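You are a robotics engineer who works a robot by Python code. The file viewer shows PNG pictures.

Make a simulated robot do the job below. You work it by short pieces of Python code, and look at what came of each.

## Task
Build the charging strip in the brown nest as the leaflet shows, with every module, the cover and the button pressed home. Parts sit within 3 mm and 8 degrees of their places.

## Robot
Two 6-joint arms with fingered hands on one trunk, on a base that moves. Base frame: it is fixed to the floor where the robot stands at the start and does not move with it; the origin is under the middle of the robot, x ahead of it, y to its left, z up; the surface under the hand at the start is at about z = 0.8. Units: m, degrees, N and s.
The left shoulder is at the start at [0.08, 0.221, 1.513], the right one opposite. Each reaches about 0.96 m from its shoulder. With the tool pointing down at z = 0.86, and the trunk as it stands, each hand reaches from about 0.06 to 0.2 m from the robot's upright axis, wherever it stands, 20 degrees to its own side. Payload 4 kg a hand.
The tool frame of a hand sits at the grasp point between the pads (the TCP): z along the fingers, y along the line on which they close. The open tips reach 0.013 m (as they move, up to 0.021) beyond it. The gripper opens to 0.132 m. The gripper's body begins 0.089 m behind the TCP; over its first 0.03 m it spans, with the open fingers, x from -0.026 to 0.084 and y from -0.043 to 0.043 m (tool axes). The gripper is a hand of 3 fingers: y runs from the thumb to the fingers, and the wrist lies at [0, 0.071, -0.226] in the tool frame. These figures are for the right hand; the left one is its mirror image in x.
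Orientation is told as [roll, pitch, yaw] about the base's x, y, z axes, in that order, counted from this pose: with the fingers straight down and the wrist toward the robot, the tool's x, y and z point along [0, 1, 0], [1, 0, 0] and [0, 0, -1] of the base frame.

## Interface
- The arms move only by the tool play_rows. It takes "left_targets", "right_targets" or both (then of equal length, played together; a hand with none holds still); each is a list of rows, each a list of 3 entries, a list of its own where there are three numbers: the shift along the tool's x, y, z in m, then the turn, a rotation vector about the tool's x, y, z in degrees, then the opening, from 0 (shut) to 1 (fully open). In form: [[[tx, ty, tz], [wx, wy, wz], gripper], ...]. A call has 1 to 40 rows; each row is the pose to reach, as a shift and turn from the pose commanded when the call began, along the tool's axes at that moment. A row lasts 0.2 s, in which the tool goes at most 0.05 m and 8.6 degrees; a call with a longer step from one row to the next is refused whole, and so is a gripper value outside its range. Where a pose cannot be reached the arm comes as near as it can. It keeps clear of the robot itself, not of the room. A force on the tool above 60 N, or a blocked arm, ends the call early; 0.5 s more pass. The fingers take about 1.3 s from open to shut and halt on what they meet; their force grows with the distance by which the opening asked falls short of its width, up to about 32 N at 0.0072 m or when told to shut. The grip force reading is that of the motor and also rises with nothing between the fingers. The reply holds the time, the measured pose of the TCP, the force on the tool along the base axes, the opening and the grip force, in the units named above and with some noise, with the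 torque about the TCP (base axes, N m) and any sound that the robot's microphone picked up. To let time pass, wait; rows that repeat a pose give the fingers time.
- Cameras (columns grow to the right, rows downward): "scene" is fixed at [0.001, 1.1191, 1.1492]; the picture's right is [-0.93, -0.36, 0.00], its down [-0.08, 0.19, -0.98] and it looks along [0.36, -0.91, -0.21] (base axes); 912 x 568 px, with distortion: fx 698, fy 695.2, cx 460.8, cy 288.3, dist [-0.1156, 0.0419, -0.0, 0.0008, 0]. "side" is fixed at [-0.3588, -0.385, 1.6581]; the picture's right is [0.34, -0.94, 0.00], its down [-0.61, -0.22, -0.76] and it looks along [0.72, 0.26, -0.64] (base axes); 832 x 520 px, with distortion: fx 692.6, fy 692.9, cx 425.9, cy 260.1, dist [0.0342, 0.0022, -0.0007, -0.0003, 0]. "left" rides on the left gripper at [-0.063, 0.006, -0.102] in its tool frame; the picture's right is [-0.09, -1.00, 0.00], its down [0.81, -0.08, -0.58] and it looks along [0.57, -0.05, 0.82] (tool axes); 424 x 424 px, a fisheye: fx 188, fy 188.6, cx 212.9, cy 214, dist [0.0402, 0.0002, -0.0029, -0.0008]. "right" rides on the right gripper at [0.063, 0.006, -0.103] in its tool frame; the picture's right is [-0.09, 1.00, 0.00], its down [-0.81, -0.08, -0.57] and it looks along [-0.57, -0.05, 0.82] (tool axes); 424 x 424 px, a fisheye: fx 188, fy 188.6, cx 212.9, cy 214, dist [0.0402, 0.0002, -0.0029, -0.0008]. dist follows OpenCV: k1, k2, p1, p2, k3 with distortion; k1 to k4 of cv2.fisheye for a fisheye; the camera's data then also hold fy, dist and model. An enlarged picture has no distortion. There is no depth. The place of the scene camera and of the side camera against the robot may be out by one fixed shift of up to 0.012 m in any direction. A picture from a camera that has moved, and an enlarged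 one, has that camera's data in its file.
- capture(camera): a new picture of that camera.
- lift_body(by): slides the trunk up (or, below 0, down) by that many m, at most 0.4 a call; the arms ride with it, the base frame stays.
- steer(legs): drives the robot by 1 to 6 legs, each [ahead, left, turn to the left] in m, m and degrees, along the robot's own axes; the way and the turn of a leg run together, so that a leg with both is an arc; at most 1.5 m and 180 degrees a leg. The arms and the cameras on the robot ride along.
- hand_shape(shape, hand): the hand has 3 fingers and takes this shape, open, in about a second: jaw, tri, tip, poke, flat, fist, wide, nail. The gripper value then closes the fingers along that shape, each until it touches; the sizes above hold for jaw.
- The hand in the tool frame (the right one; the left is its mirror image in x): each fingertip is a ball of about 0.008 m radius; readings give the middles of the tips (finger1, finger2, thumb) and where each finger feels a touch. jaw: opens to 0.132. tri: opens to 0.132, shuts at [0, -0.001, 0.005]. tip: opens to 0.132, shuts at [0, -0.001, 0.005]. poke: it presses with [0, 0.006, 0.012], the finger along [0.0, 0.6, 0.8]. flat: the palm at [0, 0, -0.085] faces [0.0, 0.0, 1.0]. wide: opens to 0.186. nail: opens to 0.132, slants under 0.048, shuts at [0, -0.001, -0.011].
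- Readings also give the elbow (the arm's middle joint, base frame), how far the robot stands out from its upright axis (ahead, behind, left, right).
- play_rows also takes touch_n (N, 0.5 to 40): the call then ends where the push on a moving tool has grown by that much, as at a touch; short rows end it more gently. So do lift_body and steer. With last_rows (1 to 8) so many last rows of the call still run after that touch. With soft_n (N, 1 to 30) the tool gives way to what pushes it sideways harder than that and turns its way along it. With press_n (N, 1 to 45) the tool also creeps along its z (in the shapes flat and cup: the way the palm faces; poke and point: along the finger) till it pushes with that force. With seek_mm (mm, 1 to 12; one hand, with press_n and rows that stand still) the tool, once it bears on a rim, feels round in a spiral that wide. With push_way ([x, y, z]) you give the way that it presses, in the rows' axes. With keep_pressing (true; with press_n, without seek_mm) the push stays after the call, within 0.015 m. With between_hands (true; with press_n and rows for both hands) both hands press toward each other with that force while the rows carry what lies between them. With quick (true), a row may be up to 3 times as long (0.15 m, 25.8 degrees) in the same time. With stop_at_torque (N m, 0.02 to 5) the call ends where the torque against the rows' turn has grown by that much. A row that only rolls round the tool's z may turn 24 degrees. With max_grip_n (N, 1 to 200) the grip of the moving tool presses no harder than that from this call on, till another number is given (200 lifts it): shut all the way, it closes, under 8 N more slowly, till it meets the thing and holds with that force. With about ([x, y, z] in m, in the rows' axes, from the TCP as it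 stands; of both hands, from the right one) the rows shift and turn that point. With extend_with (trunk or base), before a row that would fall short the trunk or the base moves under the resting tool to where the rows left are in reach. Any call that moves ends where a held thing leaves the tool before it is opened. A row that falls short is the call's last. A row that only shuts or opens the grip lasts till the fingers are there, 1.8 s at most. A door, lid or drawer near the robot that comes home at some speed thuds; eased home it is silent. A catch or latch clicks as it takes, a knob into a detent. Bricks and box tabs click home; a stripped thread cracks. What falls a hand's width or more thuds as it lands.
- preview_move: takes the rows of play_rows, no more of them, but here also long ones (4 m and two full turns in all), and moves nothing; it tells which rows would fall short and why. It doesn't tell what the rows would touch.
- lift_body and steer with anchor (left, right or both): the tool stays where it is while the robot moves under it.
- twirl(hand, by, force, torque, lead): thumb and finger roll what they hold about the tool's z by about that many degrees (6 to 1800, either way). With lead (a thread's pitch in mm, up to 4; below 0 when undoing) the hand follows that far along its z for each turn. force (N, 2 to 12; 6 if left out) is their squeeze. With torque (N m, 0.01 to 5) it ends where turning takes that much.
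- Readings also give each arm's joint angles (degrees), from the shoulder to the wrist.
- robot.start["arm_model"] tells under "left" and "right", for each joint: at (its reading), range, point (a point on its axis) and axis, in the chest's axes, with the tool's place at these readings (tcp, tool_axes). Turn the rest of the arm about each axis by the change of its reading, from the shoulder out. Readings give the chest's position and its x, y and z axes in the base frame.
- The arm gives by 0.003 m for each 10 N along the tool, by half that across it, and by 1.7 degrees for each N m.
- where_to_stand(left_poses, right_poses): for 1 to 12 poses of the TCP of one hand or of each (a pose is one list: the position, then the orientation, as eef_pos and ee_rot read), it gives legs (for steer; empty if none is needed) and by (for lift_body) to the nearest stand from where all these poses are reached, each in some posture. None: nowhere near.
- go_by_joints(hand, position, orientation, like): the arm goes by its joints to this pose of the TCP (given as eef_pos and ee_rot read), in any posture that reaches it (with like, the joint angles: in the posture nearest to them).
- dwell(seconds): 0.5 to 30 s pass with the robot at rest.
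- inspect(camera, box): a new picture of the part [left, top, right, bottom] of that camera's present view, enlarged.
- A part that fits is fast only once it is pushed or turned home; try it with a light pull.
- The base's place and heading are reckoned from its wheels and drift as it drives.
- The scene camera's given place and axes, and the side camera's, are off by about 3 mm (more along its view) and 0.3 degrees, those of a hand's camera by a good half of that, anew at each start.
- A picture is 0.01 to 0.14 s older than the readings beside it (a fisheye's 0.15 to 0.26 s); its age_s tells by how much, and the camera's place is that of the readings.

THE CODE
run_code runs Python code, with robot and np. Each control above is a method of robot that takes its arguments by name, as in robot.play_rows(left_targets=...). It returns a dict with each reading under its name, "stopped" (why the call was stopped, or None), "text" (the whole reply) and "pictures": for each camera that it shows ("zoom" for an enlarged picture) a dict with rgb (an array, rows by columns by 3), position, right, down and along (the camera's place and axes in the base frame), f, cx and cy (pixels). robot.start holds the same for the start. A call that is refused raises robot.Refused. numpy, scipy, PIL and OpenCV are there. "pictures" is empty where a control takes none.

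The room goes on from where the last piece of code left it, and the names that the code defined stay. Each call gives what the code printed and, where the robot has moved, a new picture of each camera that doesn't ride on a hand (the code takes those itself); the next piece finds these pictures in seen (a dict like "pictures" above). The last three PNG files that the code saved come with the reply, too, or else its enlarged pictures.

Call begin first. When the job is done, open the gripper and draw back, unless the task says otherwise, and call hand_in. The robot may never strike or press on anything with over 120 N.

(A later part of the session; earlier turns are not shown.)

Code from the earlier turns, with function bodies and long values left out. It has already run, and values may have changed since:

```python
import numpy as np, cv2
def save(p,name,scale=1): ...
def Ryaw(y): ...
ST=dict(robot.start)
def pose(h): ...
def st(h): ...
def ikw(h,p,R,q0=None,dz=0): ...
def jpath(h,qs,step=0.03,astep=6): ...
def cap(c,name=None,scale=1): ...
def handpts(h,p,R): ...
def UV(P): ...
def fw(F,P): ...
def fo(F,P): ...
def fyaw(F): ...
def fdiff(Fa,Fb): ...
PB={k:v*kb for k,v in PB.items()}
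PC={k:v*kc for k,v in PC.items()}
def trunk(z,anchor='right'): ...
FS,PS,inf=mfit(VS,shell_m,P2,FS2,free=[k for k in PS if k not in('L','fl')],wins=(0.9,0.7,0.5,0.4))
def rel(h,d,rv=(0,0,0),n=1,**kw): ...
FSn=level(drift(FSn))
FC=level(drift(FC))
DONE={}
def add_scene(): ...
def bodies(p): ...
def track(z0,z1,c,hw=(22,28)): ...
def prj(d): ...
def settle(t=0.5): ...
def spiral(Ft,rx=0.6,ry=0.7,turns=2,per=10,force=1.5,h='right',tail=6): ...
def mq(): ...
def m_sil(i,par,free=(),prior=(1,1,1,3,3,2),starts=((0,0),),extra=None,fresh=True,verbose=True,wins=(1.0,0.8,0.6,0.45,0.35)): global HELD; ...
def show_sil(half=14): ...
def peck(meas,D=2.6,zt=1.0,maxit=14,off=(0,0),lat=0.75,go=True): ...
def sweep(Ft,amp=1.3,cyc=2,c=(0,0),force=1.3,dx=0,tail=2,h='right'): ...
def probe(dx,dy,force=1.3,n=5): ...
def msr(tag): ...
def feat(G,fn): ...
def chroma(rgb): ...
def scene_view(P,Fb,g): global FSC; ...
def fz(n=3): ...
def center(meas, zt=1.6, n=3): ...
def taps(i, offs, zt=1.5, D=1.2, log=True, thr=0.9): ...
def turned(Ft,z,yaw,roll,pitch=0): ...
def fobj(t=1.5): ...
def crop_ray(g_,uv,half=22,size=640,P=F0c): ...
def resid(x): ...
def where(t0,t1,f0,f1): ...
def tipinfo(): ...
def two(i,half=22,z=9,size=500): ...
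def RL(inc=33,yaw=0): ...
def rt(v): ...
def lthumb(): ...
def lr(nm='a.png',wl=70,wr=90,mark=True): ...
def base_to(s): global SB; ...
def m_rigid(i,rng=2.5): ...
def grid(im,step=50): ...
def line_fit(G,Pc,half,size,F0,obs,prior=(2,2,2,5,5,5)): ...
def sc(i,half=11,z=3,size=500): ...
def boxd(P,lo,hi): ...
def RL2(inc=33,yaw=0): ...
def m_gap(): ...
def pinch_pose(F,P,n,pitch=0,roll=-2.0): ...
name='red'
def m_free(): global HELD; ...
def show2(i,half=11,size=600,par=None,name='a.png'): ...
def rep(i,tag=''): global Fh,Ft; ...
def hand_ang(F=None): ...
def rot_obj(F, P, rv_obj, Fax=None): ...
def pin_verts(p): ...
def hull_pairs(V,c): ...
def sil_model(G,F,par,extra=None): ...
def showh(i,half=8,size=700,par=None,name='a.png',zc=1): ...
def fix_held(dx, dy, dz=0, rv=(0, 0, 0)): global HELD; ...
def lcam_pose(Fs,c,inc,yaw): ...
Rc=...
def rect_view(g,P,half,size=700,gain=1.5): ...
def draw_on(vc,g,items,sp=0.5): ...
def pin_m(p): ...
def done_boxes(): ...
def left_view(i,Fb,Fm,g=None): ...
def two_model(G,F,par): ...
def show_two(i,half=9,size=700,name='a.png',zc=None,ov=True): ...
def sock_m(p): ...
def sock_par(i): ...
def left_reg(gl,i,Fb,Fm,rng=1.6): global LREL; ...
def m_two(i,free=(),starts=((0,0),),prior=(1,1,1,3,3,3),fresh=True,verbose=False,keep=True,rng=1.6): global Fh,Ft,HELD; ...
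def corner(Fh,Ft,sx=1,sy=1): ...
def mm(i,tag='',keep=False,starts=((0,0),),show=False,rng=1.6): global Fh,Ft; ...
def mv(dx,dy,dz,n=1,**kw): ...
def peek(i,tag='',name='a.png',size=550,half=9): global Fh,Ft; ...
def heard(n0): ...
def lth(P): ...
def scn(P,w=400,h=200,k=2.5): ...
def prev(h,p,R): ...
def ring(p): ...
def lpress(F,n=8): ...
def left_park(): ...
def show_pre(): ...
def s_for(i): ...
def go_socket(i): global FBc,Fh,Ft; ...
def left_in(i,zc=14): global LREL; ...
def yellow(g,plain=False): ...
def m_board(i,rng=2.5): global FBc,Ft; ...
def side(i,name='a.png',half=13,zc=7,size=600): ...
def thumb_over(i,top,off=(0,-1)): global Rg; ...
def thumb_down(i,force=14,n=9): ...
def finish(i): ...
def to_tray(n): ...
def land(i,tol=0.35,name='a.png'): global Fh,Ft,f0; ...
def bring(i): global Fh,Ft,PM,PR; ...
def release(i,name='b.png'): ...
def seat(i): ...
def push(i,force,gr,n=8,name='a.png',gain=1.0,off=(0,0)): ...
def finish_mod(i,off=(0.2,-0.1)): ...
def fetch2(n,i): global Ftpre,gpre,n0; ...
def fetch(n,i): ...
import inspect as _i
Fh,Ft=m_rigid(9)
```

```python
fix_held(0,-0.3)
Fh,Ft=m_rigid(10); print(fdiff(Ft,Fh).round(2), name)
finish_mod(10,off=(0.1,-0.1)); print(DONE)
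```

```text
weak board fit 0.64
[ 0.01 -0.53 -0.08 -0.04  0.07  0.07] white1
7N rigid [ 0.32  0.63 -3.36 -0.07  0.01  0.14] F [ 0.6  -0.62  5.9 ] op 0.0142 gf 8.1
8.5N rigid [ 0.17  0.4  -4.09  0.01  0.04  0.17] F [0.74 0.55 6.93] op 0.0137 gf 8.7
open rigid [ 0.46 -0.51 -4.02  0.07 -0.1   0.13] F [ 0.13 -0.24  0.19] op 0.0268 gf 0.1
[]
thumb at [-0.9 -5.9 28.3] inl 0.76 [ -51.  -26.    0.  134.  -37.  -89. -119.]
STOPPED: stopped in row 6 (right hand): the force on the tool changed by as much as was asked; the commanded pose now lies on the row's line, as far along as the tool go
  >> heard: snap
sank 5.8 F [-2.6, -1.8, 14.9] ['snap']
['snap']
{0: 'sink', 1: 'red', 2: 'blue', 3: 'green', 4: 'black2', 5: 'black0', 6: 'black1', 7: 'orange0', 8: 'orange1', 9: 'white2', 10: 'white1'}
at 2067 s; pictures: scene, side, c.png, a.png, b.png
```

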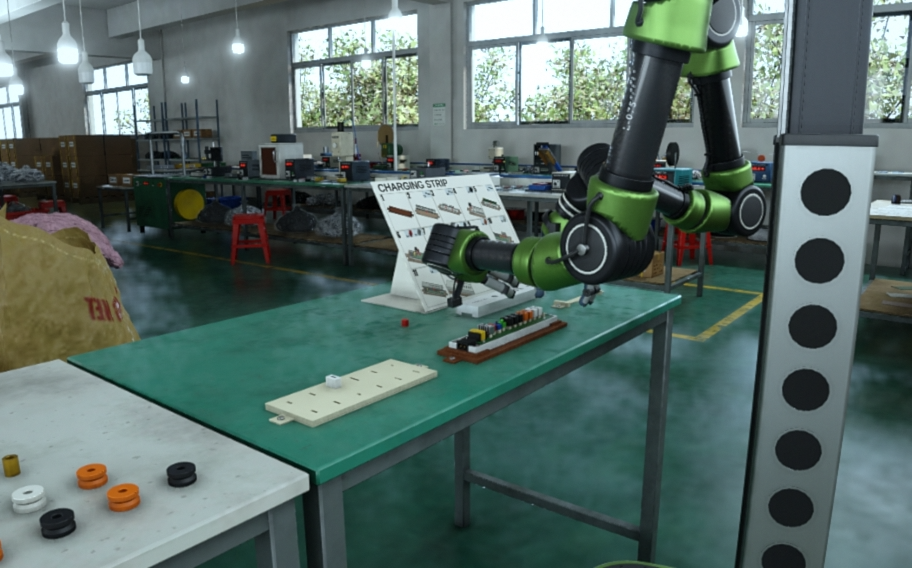

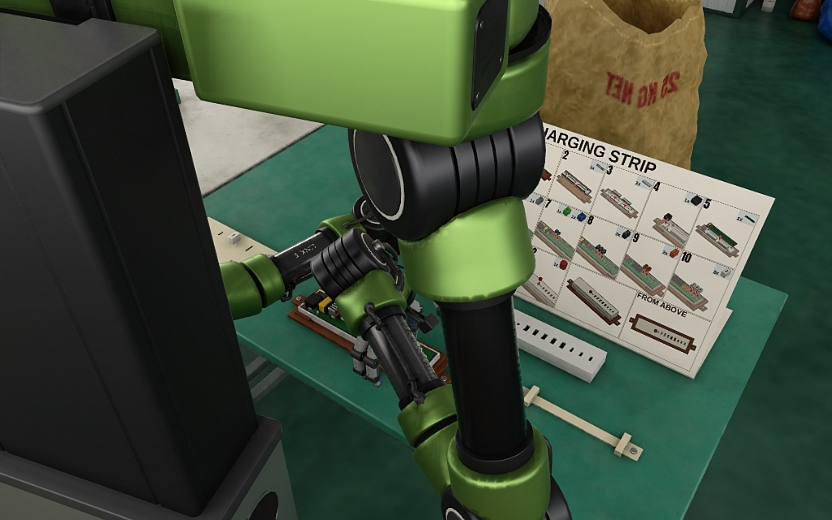

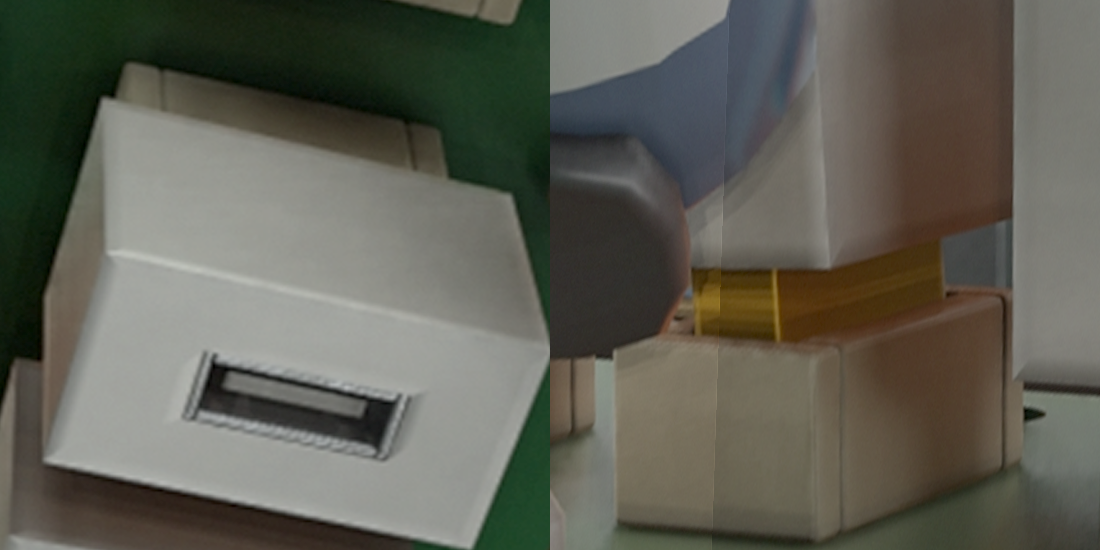

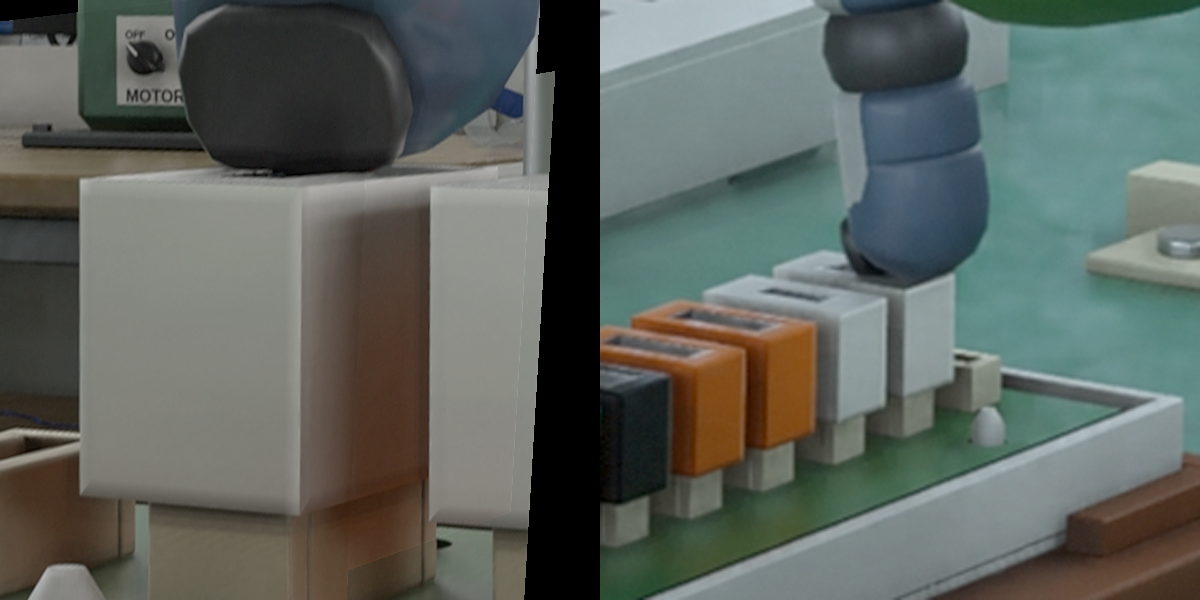

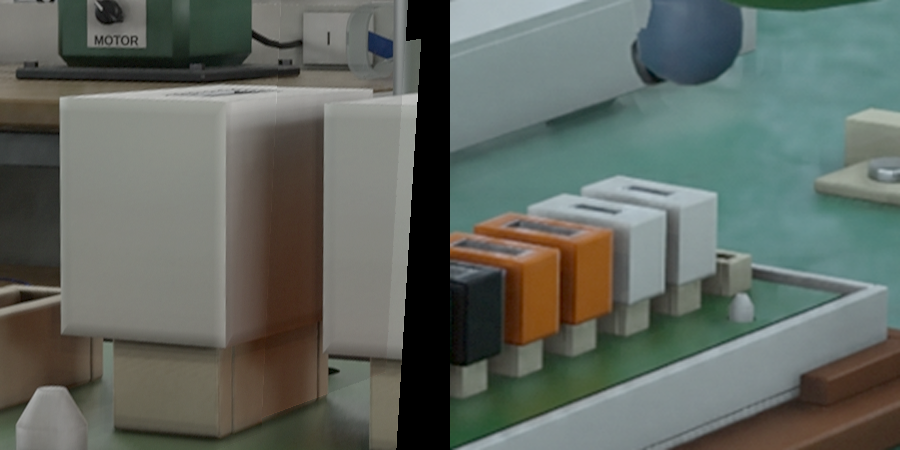

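```python
p,R=pose('left'); c=p+R@np.array([-0.063,0.006,-0.102]); print('cam in cover frame',fo(FC,c).round(1),'tcp',fo(FC,p).round(1))
im=np.hstack([cv2.resize(scn(c,160,160),(640,640)),cv2.resize(cap('left')['rgb'],(640,640))]); save(im,'a.png')
```

```text
cam in cover frame [-177.5  -26.6   20.7] tcp [-60.8 -53.8  27.8]
at 2067 s; pictures: a.png
```

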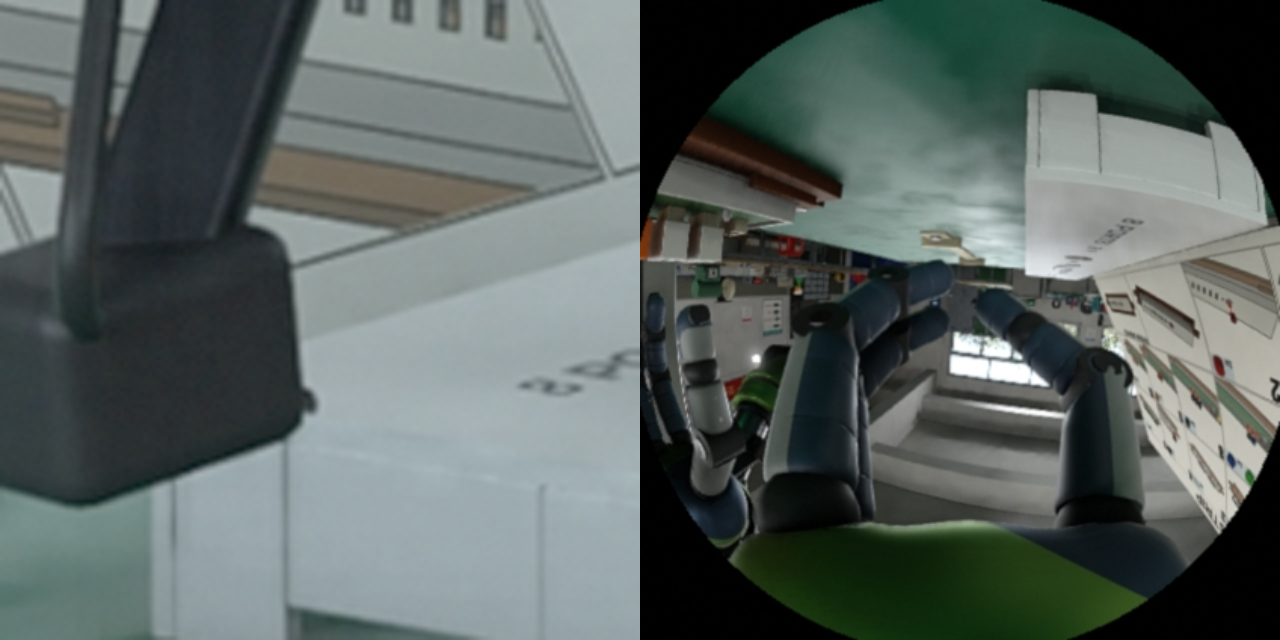

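```python
print(fetch('white0',11))
```

```text
base [0.0433, 0.1494, -0.5]
tray [ 1.6  0.6  0.2  0.2 -0.3  0. ] 0.85
tcp err (obj axes) [ 0.69 -0.78 -0.11] 0.85
right [0.5076 0.3127 0.8268] [0.0, 0.2, -176.1] F [0.4, -1.0, 0.2] M [0.0, 0.02, 0.02] op 0.0266 gf 0.0 q [-50.7, 17.1, 0.0, 83.8, -29.3, -72.9, -131.9] ch [0.0448, 0.1523, 1.3739]
  grip err [ 0.69 -0.78 -0.11] 0.85
  pos [0.5073 0.3102 0.8277] F [1.3, -0.2, 0.9] M [0.03, -0.03, 0.0] op 0.0136 gf 3.8 touch [None, [-0.0098, 0.0091, 0.0053], [-0.003, -0.0092, 0.0055]]
  pos [0.5078 0.3125 0.8399] F [-1.1, -0.4, 0.6] M [0.0, 0.02, 0.02] op 0.0135 gf 4.2 touch [None, [-0.0089, 0.0099, 0.0047], [-0.0025, -0.0088, 0.0053]]
in hand vs nominal [ 0.59 -1.33 -0.08 -1.15 -1.62 -0.8 ] inl 0.66
   op 0.0135 gf 3.7 [[11.8, 12.2, 4.0], [-12.3, 15.8, 5.1], [-0.5, -15.6, 4.1]] [None, [-0.0092, 0.0099, 0.0049], [-0.0026, -0.0089, 0.0043]] [0.15, 0.13, -0.18]
base [-0.0066, -0.0273, -0.4]
hover [-0.94 -1.88 18.82 -0.01  0.4   0.2 ] 0.72
right [ 0.3235 -0.1403  0.8682] [-1.3, 2.1, -175.3] F [-0.9, -0.3, -0.1] M [0.01, 0.02, -0.02] op 0.0135 gf 4.1 q [-29.1, -27.2, 0.0, 135.1, -15.9, -68.8, -155.1] ch [-0.0075, -0.0249, 1.3734]
left [ 0.41   -0.2179  0.8551] [61.9, 0.0, 147.9] F [0.9, 0.4, 0.0] M [0.01, -0.01, -0.03] op 0.0106 gf 0.0 q [-27.8, 8.4, 0.0, 80.3, -115.7, 52.8, -3.9] ch [-0.0072, -0.0276, 1.373]
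    250 [133, 158] 0.91 0.037 [-0.32  0.14  7.59  3.79  0.37 -1.39] [0.02 0.05 0.02 0.28 0.4  0.22] {}
    248 [141, 159] 0.88 0.039 [-0.31  0.14  7.59  3.8   0.35 -1.41] [0.02 0.05 0.02 0.28 0.39 0.21] {}
    248 [139, 158] 0.88 0.039 [-0.32  0.14  7.59  3.79  0.38 -1.37] [0.02 0.05 0.02 0.28 0.39 0.21] {}
  aligned 3 [-0.11  0.2   1.89 -0.02  0.06 -0.38]
landed rigid [-0.23 -0.13 -0.16  0.01  0.09 -0.37] F [0.15 0.25 2.52] op 0.0134 gf 4.3
[-0.2347 -0.1327 -0.1593  0.0114  0.0939 -0.3688]
at 2125 s; pictures: scene, side, b.png, c.png, a.png
```

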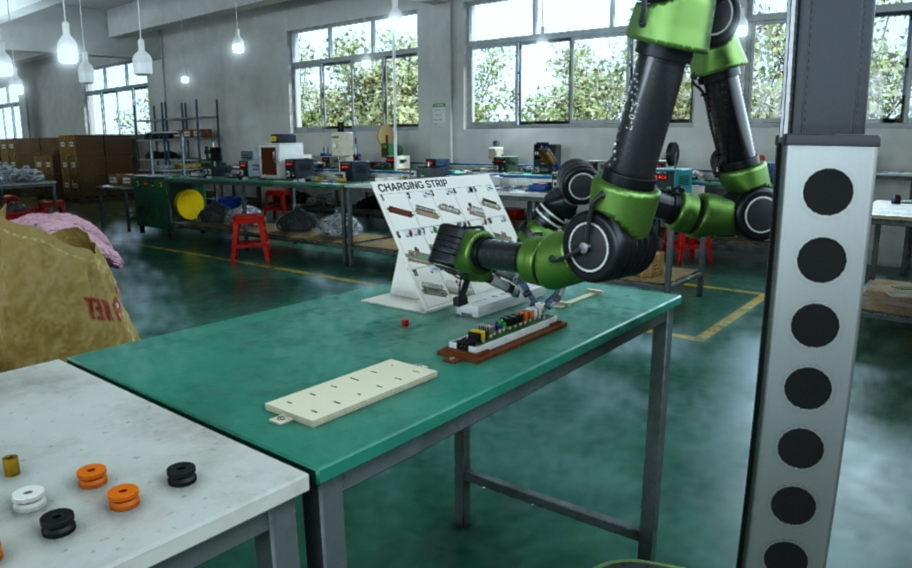

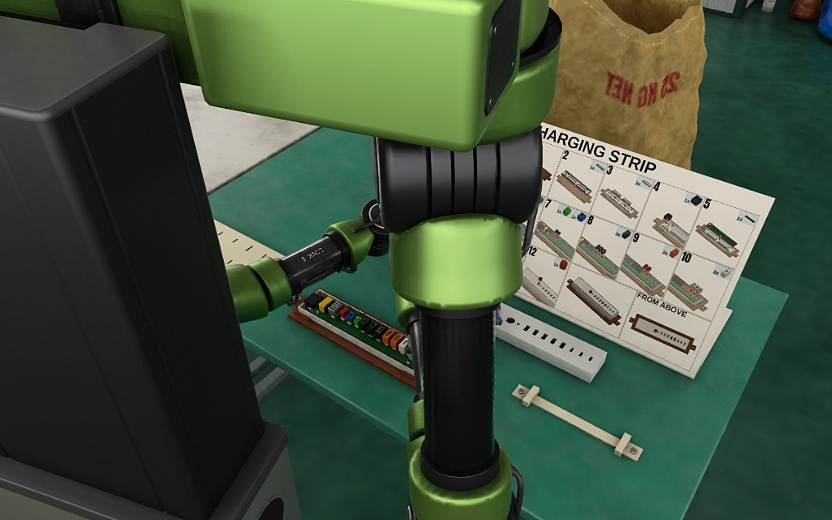

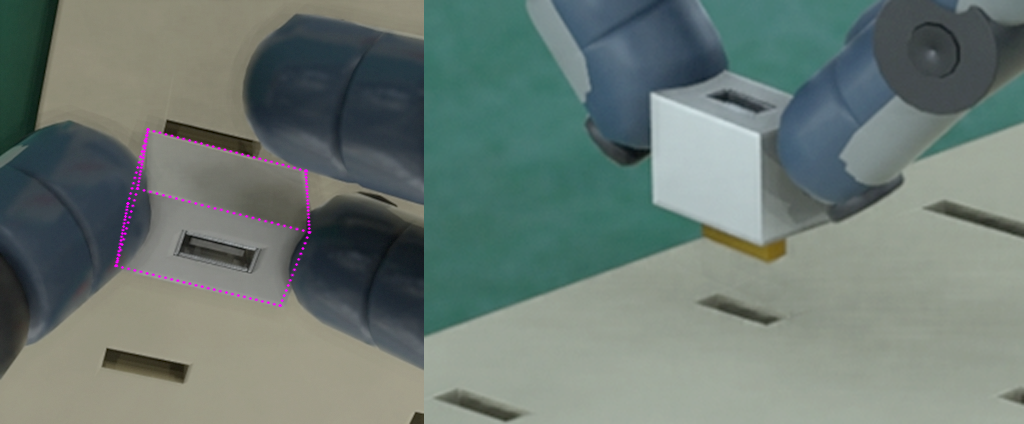

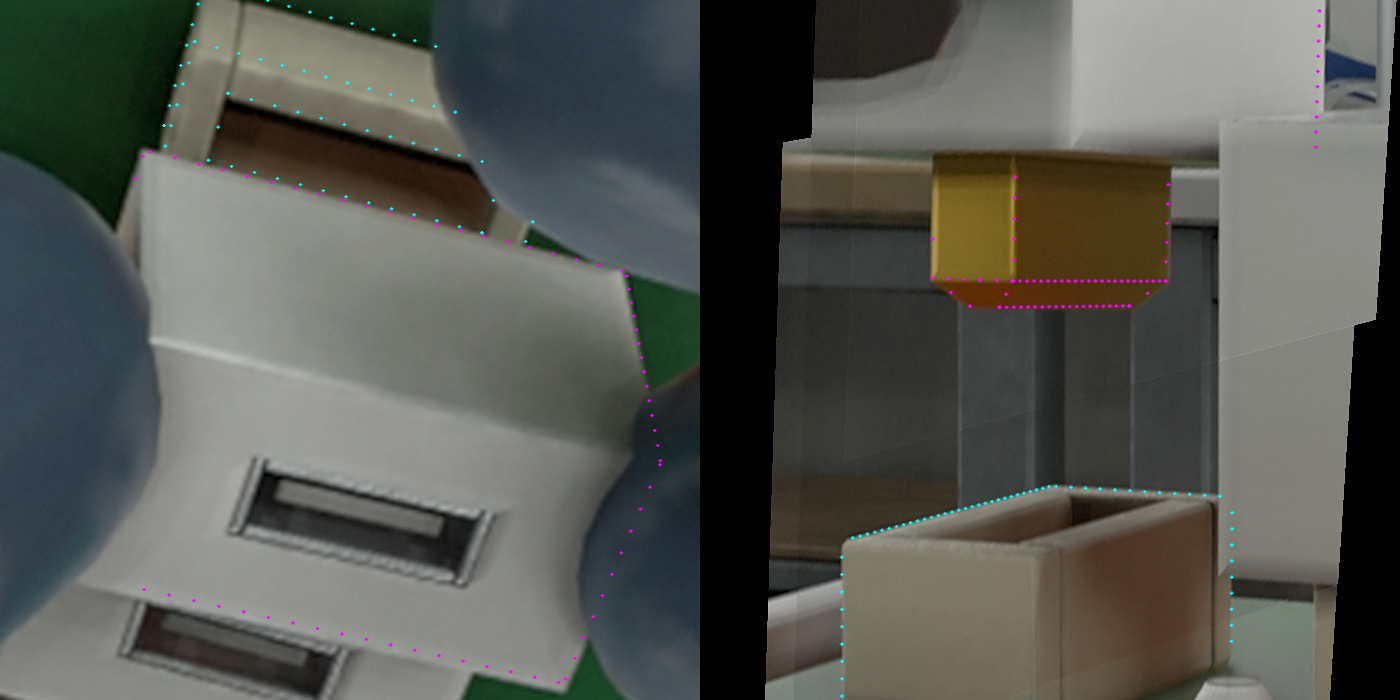

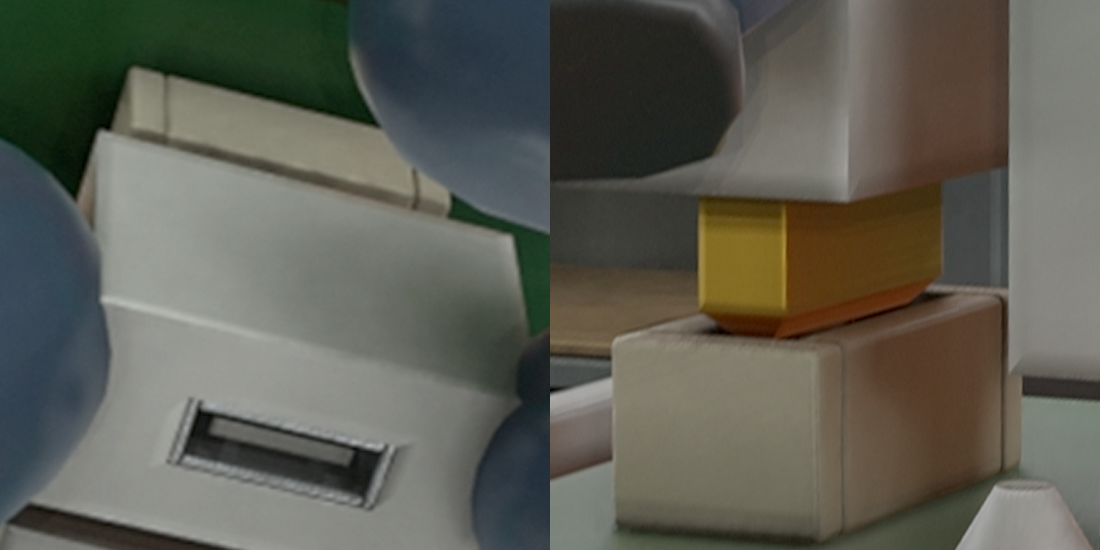

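```python
finish_mod(11,off=(0.1,-0.1)); print(DONE)
```

```text
7N rigid [ 0.14  0.31 -3.35  0.07  0.07 -0.35] F [0.27 0.17 5.43] op 0.0144 gf 8.2
8.5N rigid [-0.24 -0.   -4.27  0.03  0.19 -0.33] F [0.95 0.65 7.75] op 0.0134 gf 9.5
open rigid [-0.12 -0.75 -3.27  0.01 -0.01 -0.3 ] F [ 0.18  0.17 -0.12] op 0.0255 gf 0.0
[]
thumb at [ 0.3 -6.9 30. ] inl 0.93 [ -49.  -27.    0.  134.  -36.  -88. -120.]
STOPPED: stopped in row 6 (right hand): the force on the tool changed by as much as was asked; the commanded pose now lies on the row's line, as far along as the tool go
  >> heard: snap
sank 4.6 F [-1.4, -0.8, 14.1] ['snap']
['snap']
{0: 'sink', 1: 'red', 2: 'blue', 3: 'green', 4: 'black2', 5: 'black0', 6: 'black1', 7: 'orange0', 8: 'orange1', 9: 'white2', 10: 'white1', 11: 'white0'}
at 2153 s; pictures: scene, side, c.png, a.png, b.png
```

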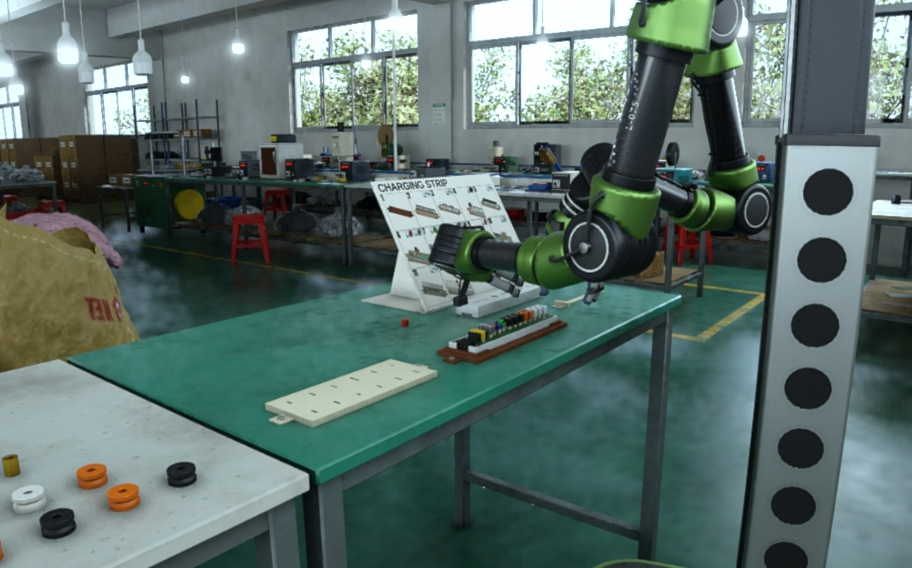

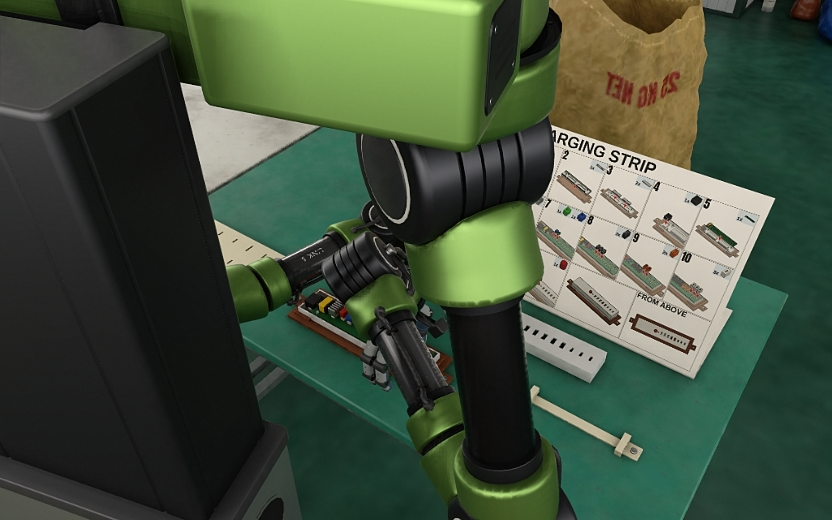

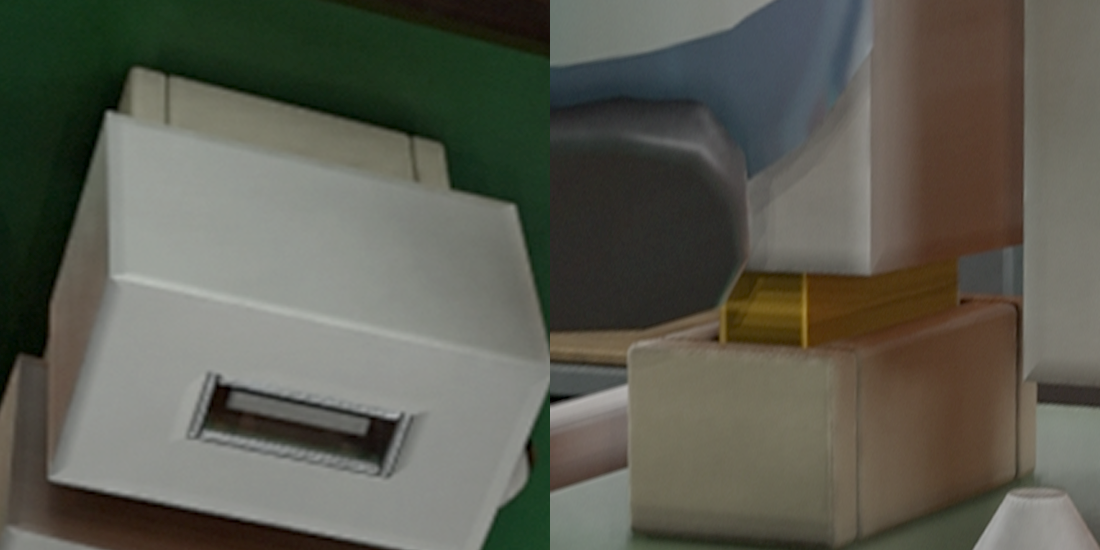

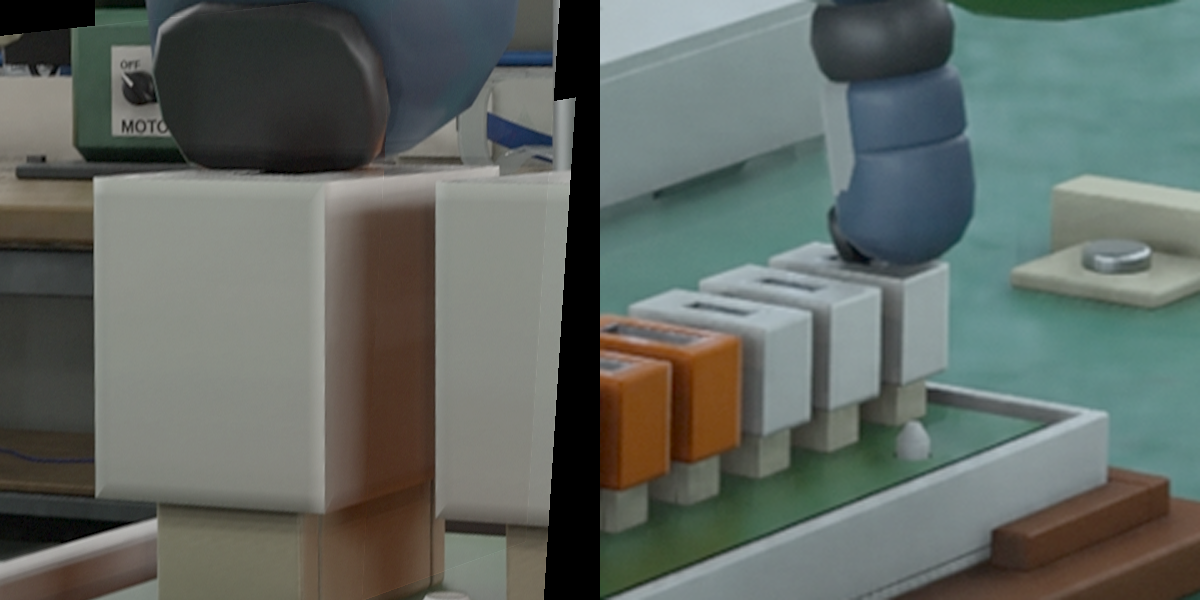

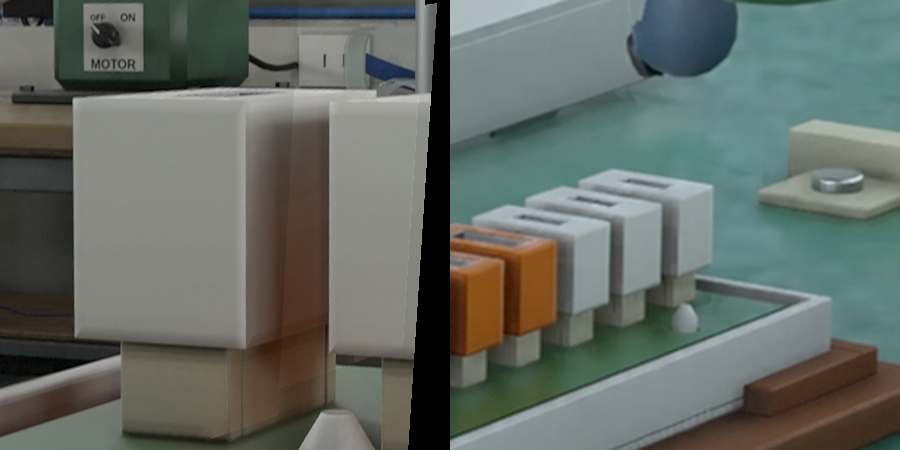

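```python
rel('right',[0,0,0.06],n=3); left_park()
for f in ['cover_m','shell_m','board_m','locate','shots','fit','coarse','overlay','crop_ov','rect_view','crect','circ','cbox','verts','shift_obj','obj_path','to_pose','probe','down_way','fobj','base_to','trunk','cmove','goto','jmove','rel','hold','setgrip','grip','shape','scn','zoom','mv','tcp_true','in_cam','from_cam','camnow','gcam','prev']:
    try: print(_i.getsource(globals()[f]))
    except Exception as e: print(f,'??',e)
print(PC,PS,PB)
```

```text
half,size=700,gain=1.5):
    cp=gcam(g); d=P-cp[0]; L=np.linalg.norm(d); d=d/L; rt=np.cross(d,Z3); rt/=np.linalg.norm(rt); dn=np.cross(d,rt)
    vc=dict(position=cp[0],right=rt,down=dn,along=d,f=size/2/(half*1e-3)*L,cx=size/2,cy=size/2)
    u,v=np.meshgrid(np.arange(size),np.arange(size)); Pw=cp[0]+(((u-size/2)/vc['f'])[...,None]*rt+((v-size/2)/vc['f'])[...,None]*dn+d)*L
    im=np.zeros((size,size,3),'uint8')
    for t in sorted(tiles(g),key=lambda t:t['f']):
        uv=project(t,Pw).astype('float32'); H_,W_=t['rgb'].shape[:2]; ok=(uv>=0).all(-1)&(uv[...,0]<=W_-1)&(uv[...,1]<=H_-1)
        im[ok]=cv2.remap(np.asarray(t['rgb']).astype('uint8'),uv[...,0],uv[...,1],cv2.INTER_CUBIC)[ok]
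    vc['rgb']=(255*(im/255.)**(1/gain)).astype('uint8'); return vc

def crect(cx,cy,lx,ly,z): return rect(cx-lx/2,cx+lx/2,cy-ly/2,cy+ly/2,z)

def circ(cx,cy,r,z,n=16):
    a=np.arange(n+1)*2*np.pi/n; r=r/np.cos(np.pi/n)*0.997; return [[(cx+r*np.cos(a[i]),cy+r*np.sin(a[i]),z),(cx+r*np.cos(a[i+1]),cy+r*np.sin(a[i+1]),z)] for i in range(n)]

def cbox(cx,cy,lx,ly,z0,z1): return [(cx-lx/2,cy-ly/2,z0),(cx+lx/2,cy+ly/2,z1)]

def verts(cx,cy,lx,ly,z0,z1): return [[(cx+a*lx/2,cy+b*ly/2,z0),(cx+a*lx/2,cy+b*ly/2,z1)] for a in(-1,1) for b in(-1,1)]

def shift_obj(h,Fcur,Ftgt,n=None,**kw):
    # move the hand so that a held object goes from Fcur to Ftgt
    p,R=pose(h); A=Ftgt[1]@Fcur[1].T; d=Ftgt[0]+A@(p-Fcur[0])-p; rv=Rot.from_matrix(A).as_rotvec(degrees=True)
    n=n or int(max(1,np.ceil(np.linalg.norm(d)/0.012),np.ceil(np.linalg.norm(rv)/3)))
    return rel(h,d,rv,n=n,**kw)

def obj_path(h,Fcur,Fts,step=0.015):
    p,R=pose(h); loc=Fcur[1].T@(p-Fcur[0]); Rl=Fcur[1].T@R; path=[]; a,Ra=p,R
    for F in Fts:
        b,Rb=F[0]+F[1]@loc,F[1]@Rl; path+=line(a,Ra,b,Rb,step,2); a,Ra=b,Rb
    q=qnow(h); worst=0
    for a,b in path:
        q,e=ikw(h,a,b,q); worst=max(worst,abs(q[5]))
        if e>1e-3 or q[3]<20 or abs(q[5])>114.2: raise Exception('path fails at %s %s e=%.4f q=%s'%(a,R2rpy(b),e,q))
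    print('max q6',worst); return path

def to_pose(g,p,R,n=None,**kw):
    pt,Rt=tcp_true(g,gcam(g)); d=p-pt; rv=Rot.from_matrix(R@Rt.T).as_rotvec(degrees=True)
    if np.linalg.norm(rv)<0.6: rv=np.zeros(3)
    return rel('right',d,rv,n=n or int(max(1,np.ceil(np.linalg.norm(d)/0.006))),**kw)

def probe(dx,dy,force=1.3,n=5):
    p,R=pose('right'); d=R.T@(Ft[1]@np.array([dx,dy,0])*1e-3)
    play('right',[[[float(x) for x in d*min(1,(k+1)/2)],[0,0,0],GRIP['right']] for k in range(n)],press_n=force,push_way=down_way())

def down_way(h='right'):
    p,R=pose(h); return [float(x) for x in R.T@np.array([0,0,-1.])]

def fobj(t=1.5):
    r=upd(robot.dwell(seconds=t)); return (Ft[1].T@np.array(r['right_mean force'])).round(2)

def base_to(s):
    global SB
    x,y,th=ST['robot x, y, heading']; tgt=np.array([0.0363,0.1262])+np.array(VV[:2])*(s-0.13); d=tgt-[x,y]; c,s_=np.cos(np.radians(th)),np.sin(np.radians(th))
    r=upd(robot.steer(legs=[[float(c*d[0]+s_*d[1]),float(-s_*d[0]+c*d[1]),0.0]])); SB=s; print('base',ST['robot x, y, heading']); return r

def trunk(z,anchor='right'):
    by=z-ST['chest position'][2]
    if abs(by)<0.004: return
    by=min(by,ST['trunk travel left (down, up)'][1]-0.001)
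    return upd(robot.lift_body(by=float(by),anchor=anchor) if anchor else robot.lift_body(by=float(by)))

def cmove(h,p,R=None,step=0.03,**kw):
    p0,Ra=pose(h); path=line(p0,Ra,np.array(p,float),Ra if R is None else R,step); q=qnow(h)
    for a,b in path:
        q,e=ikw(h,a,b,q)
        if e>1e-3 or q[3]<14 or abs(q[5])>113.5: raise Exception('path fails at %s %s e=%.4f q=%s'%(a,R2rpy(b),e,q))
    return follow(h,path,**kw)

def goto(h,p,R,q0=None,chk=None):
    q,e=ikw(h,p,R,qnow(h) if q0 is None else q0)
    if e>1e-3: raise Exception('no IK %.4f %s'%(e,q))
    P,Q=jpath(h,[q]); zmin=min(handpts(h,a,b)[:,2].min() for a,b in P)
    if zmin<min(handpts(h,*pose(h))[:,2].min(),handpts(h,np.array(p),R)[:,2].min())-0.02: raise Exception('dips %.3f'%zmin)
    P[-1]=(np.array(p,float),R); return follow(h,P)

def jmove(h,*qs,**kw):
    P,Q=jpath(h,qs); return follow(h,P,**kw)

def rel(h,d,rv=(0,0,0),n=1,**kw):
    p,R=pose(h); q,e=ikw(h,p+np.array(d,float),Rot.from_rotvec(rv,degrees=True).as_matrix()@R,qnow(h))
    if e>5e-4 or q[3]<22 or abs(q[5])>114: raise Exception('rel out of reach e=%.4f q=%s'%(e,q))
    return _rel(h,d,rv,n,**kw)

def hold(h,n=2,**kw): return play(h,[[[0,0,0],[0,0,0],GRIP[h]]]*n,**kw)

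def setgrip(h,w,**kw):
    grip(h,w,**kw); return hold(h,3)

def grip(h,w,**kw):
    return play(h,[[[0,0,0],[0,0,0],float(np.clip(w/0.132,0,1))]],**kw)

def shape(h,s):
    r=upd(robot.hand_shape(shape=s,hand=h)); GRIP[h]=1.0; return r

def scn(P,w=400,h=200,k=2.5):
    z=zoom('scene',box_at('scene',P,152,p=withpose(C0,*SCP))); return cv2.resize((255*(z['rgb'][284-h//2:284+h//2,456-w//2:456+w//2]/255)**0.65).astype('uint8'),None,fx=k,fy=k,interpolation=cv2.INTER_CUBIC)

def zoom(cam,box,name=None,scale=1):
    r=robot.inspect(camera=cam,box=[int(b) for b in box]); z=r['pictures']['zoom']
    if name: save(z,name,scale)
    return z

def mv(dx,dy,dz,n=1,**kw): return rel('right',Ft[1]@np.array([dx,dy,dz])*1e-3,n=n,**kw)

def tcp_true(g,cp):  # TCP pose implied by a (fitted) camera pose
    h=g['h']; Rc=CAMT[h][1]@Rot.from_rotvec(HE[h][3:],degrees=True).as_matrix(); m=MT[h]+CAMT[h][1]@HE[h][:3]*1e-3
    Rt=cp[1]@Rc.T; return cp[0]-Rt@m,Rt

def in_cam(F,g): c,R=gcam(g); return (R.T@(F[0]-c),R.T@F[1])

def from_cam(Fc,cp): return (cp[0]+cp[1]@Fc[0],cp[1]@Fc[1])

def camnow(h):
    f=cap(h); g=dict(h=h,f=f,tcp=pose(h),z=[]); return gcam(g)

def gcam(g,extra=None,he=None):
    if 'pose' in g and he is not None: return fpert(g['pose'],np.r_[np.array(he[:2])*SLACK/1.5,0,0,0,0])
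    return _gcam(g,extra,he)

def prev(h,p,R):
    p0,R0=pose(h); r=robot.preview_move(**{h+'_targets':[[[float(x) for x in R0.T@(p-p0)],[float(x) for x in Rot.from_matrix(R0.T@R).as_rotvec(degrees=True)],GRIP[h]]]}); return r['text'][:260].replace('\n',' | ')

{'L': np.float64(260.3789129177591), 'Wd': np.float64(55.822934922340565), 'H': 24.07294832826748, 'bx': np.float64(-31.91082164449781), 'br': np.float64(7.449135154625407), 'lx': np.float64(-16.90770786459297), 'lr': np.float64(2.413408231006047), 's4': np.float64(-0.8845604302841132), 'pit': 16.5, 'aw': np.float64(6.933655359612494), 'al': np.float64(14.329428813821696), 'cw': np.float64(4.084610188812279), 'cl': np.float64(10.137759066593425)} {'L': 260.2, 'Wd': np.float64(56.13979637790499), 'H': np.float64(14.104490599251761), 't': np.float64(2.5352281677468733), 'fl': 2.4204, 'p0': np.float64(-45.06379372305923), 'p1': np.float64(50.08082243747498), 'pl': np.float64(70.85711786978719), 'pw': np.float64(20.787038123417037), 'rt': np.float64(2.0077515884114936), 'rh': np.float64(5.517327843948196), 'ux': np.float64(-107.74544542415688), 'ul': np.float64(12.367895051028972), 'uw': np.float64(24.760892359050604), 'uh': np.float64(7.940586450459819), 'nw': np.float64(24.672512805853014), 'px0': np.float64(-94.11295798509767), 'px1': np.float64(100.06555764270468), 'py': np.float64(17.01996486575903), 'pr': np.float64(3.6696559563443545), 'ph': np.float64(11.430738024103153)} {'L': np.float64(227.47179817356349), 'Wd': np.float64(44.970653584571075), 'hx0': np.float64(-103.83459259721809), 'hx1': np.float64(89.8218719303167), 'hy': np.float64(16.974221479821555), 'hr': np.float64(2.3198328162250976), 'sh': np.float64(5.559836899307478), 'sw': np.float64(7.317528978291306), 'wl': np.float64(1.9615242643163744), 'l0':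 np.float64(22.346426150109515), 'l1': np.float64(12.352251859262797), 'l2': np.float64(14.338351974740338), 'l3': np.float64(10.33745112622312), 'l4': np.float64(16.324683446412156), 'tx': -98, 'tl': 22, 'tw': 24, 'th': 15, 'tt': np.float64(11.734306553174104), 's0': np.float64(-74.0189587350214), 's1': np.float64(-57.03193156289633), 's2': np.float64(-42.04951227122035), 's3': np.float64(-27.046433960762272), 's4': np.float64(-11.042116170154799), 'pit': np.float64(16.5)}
at 2163 s; pictures: scene, side
```

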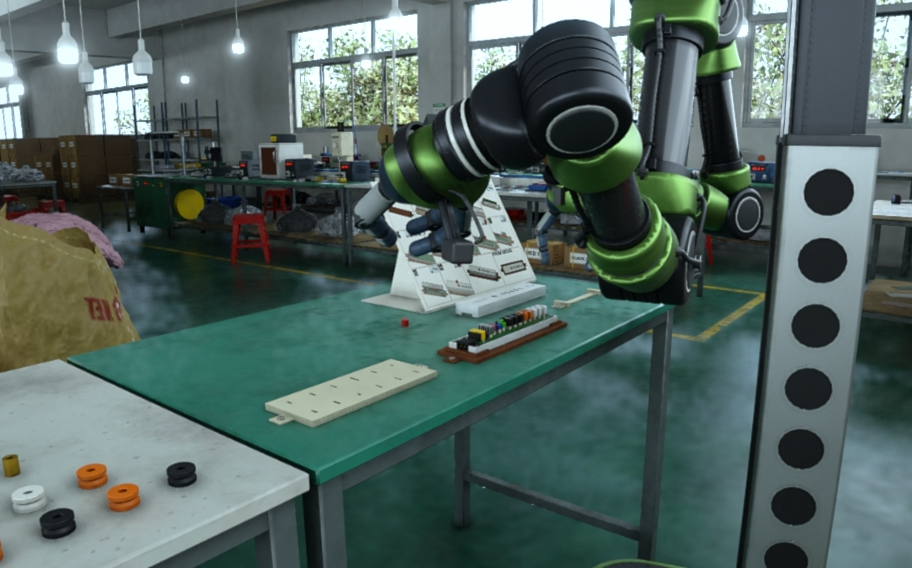

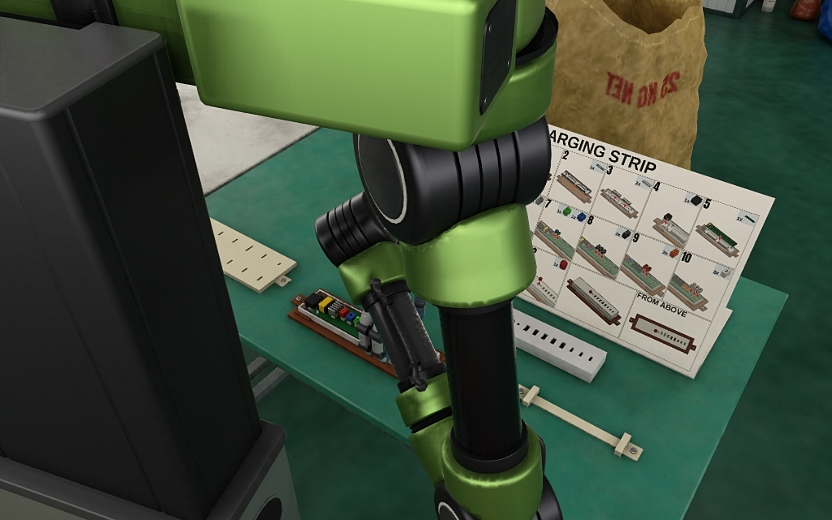

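```python
rel('right',[0,0,0.05],n=2); trunk(1.587,None); base_to(0.0); st('right'); st('left')
Rc=Ryaw(fyaw(FC)); 
for nm,P in [('cover',fw(FC,[0,0,-6])),('cover+60',fw(FC,[0,0,60])),('nest+100',fw(FSn,[0,0,130])),('nest',fw(FSn,[0,0,32])),('nest-100',fw(FSn,[-100,0,42])),('nest+100x',fw(FSn,[100,0,42]))]:
    q,e=ikw('right',P,Rc,np.array([7,21,0,42,6,-103,8.])); print(nm,P.round(3),q.round(0),round(e,4))
print(FC,FSn, ST['right_shape'])
print(robot.start['arm_model']['right'])
```

```text
Traceback (most recent call last):
  File "code257", line 1, in <module>
    rel('right',[0,0,0.05],n=2); trunk(1.587,None); base_to(0.0); st('right'); st('left')
    ~~~^^^^^^^^^^^^^^^^^^^^^^^^
  File "code67", line 5, in rel
    if e>5e-4 or q[3]<22 or abs(q[5])>114: raise Exception('rel out of reach e=%.4f q=%s'%(e,q))
                                           ^^^^^^^^^^^^^^^^^^^^^^^^^^^^^^^^^^^^^^^^^^^^^^^^^^^^^
Exception: rel out of reach e=0.0140 q=[ -48.6688  -14.6035    0.      147.      -38.5696 -109.6988 -135.9714]
at 2163 s; pictures: none, as the robot has not moved
```

```python
trunk(1.587,None); base_to(0.0); st('right'); st('left')
Rc=Ryaw(fyaw(FC)); 
for nm,P in [('cover',fw(FC,[0,0,-6])),('cover+60',fw(FC,[0,0,60])),('nest+100',fw(FSn,[0,0,130])),('nest',fw(FSn,[0,0,32])),('nest-100',fw(FSn,[-100,0,42])),('nest+100x',fw(FSn,[100,0,42]))]:
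    q,e=ikw('right',P,Rc,np.array([7,21,0,42,6,-103,8.])); print(nm,P.round(3),q.round(0),round(e,4))
print(FC,FSn, ST['right_shape'])
print([j['range'] for j in robot.start['arm_model']['right']['joints']] if 'joints' in robot.start['arm_model']['right'] else robot.start['arm_model']['right'])
```

```text
base [0.0018, 0.0062, -0.6]
right [ 0.2797 -0.0858  1.1474] [0.2, -0.2, 163.2] F [0.0, 0.5, 0.3] M [0.0, 0.02, -0.02] op 0.0814 gf 0.1 q [-48.9, -22.5, 0.0, 144.3, -36.3, -100.1, -128.4] ch [0.0009, 0.0071, 1.5855]
left [0.2999 0.5602 1.2734] [55.9, 2.4, -139.6] F [0.5, -0.2, 0.3] M [-0.03, 0.0, -0.06] op 0.0106 gf 0.0 q [85.4, 14.0, 0.0, 111.4, -110.5, 102.1, 8.0] ch [0.0009, 0.0071, 1.5855]
cover [ 0.45  -0.272  0.821] [   9.   21.    0.   38.    4. -100.    6.] 0.0
cover+60 [ 0.45  -0.272  0.887] [   9.   14.    0.   62.    5. -115.    7.] 0.004
nest+100 [ 0.361 -0.022  0.939] [ -27.    2.    0.   85.   29. -115.   49.] 0.0075
nest [ 0.361 -0.022  0.841] [ -27.    8.    0.   62.   26. -100.   40.] 0.0
nest-100 [0.389 0.074 0.851] [-36.  21.   0.  45.  30. -93.  46.] 0.0
nest+100x [ 0.333 -0.118  0.851] [ -14.   -3.    0.   76.   20. -109.   30.] 0.0
(array([ 0.4499, -0.2722,  0.8269]), array([[-0.2752,  0.9614,  0.    ],
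       [-0.9614, -0.2752,  0.    ],
       [ 0.    ,  0.    ,  1.    ]])) (array([ 0.3609, -0.0219,  0.8086]), array([[-0.2777,  0.9607,  0.    ],
       [-0.9607, -0.2777,  0.    ],
       [ 0.    ,  0.    ,  1.    ]])) jaw
{'at': [-7.64, 58.64, 0.0, 17.21, 5.44, -115.41, 8.19], 'range': [[-107.0, 107.0], [-66.0, 124.0], [0.0, 0.0], [2.0, 147.0], [-164.0, 164.0], [-115.0, 115.0], [-172.0, 172.0]], 'point': [[0.0754, -0.2235, 0.1036], [0.0757, -0.2233, 0.0], [0.1711, -0.2105, -0.0583], [0.4131, -0.1779, -0.1617], [0.5093, -0.1649, -0.225], [0.7329, -0.1348, -0.2812], [0.6882, -0.1347, -0.335]], 'axis': [[0.0028, 0.0017, -1.0], [0.133, -0.9911, -0.0013], [0.0, 0.0, 0.0], [0.133, -0.9911, -0.0013], [0.9617, 0.1293, -0.2416], [0.1096, -0.9896, -0.0933], [-0.6396, 0.0016, -0.7687]], 'slides': [False, False, False, False, False, False, False], 'tcp': [0.6632, -0.1343, -0.5071], 'tool_axes': [[-0.0001, 1.0, 0.0022], [1.0, 0.0001, 0.0041], [0.0041, 0.0022, -1.0]]}
at 2168 s; pictures: scene, side
```

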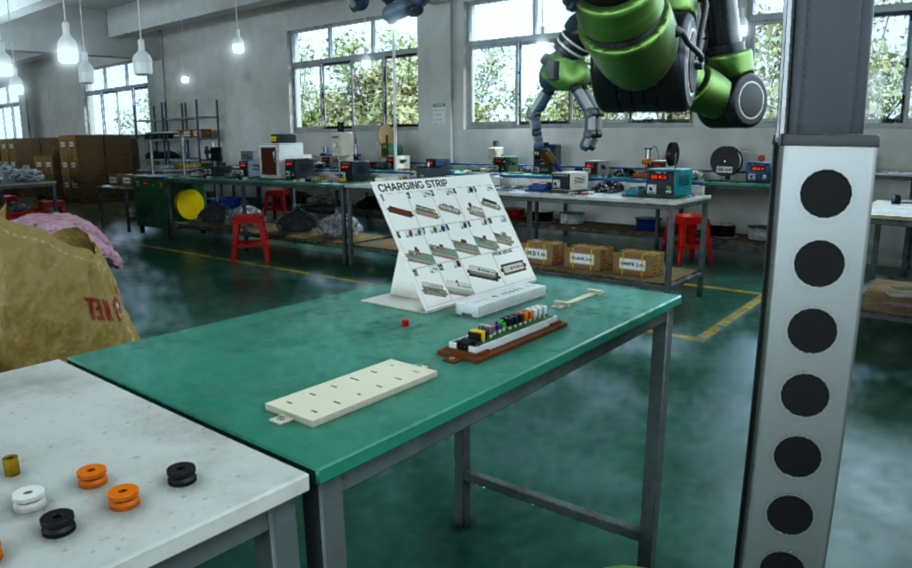

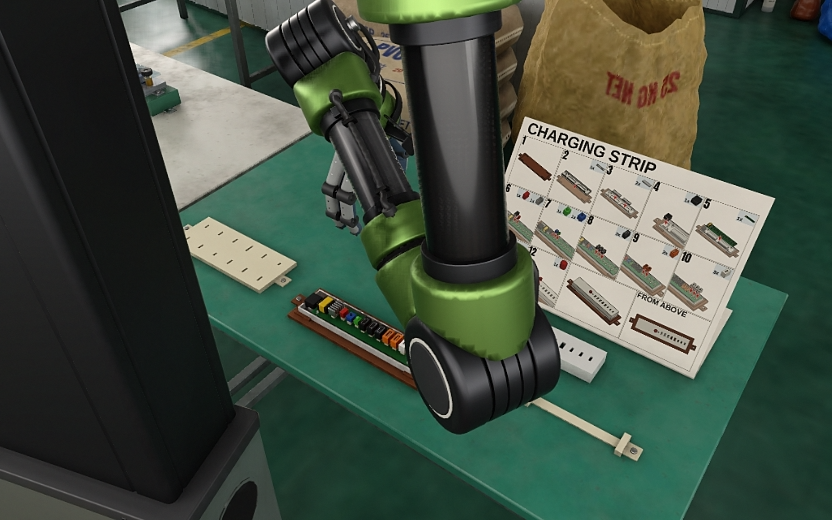

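```python
P=fw(FSn,[-60,0,85]); q,e=ikw('right',P,Rc,np.array([-30,8,0,62,26,-105,40.])); print(q.round(0),e)
Pp,Q=jpath('right',[q]); print([ (UV(a).round(3).tolist(),round(handpts('right',a,b)[:,2].min(),3), round(max(UV(x)[0] for x in handpts('right',a,b)),2)) for a,b in Pp[::4]])
```

```text
[ -33.   11.    0.   67.   30. -105.   49.] 7.056614479971761e-14
[([0.287, 0.011, 1.134], np.float64(1.115), np.float64(0.38)), ([0.283, 0.078, 1.087], np.float64(1.046), np.float64(0.38)), ([0.291, 0.129, 1.052], np.float64(0.997), np.float64(0.37)), ([0.311, 0.165, 1.02], np.float64(0.959), np.float64(0.39)), ([0.335, 0.183, 0.985], np.float64(0.924), np.float64(0.41)), ([0.354, 0.183, 0.952], np.float64(0.897), np.float64(0.45)), ([0.363, 0.17, 0.921], np.float64(0.881), np.float64(0.47)), ([0.359, 0.148, 0.899], np.float64(0.878), np.float64(0.48))]
at 2168 s; pictures: none, as the robot has not moved
```

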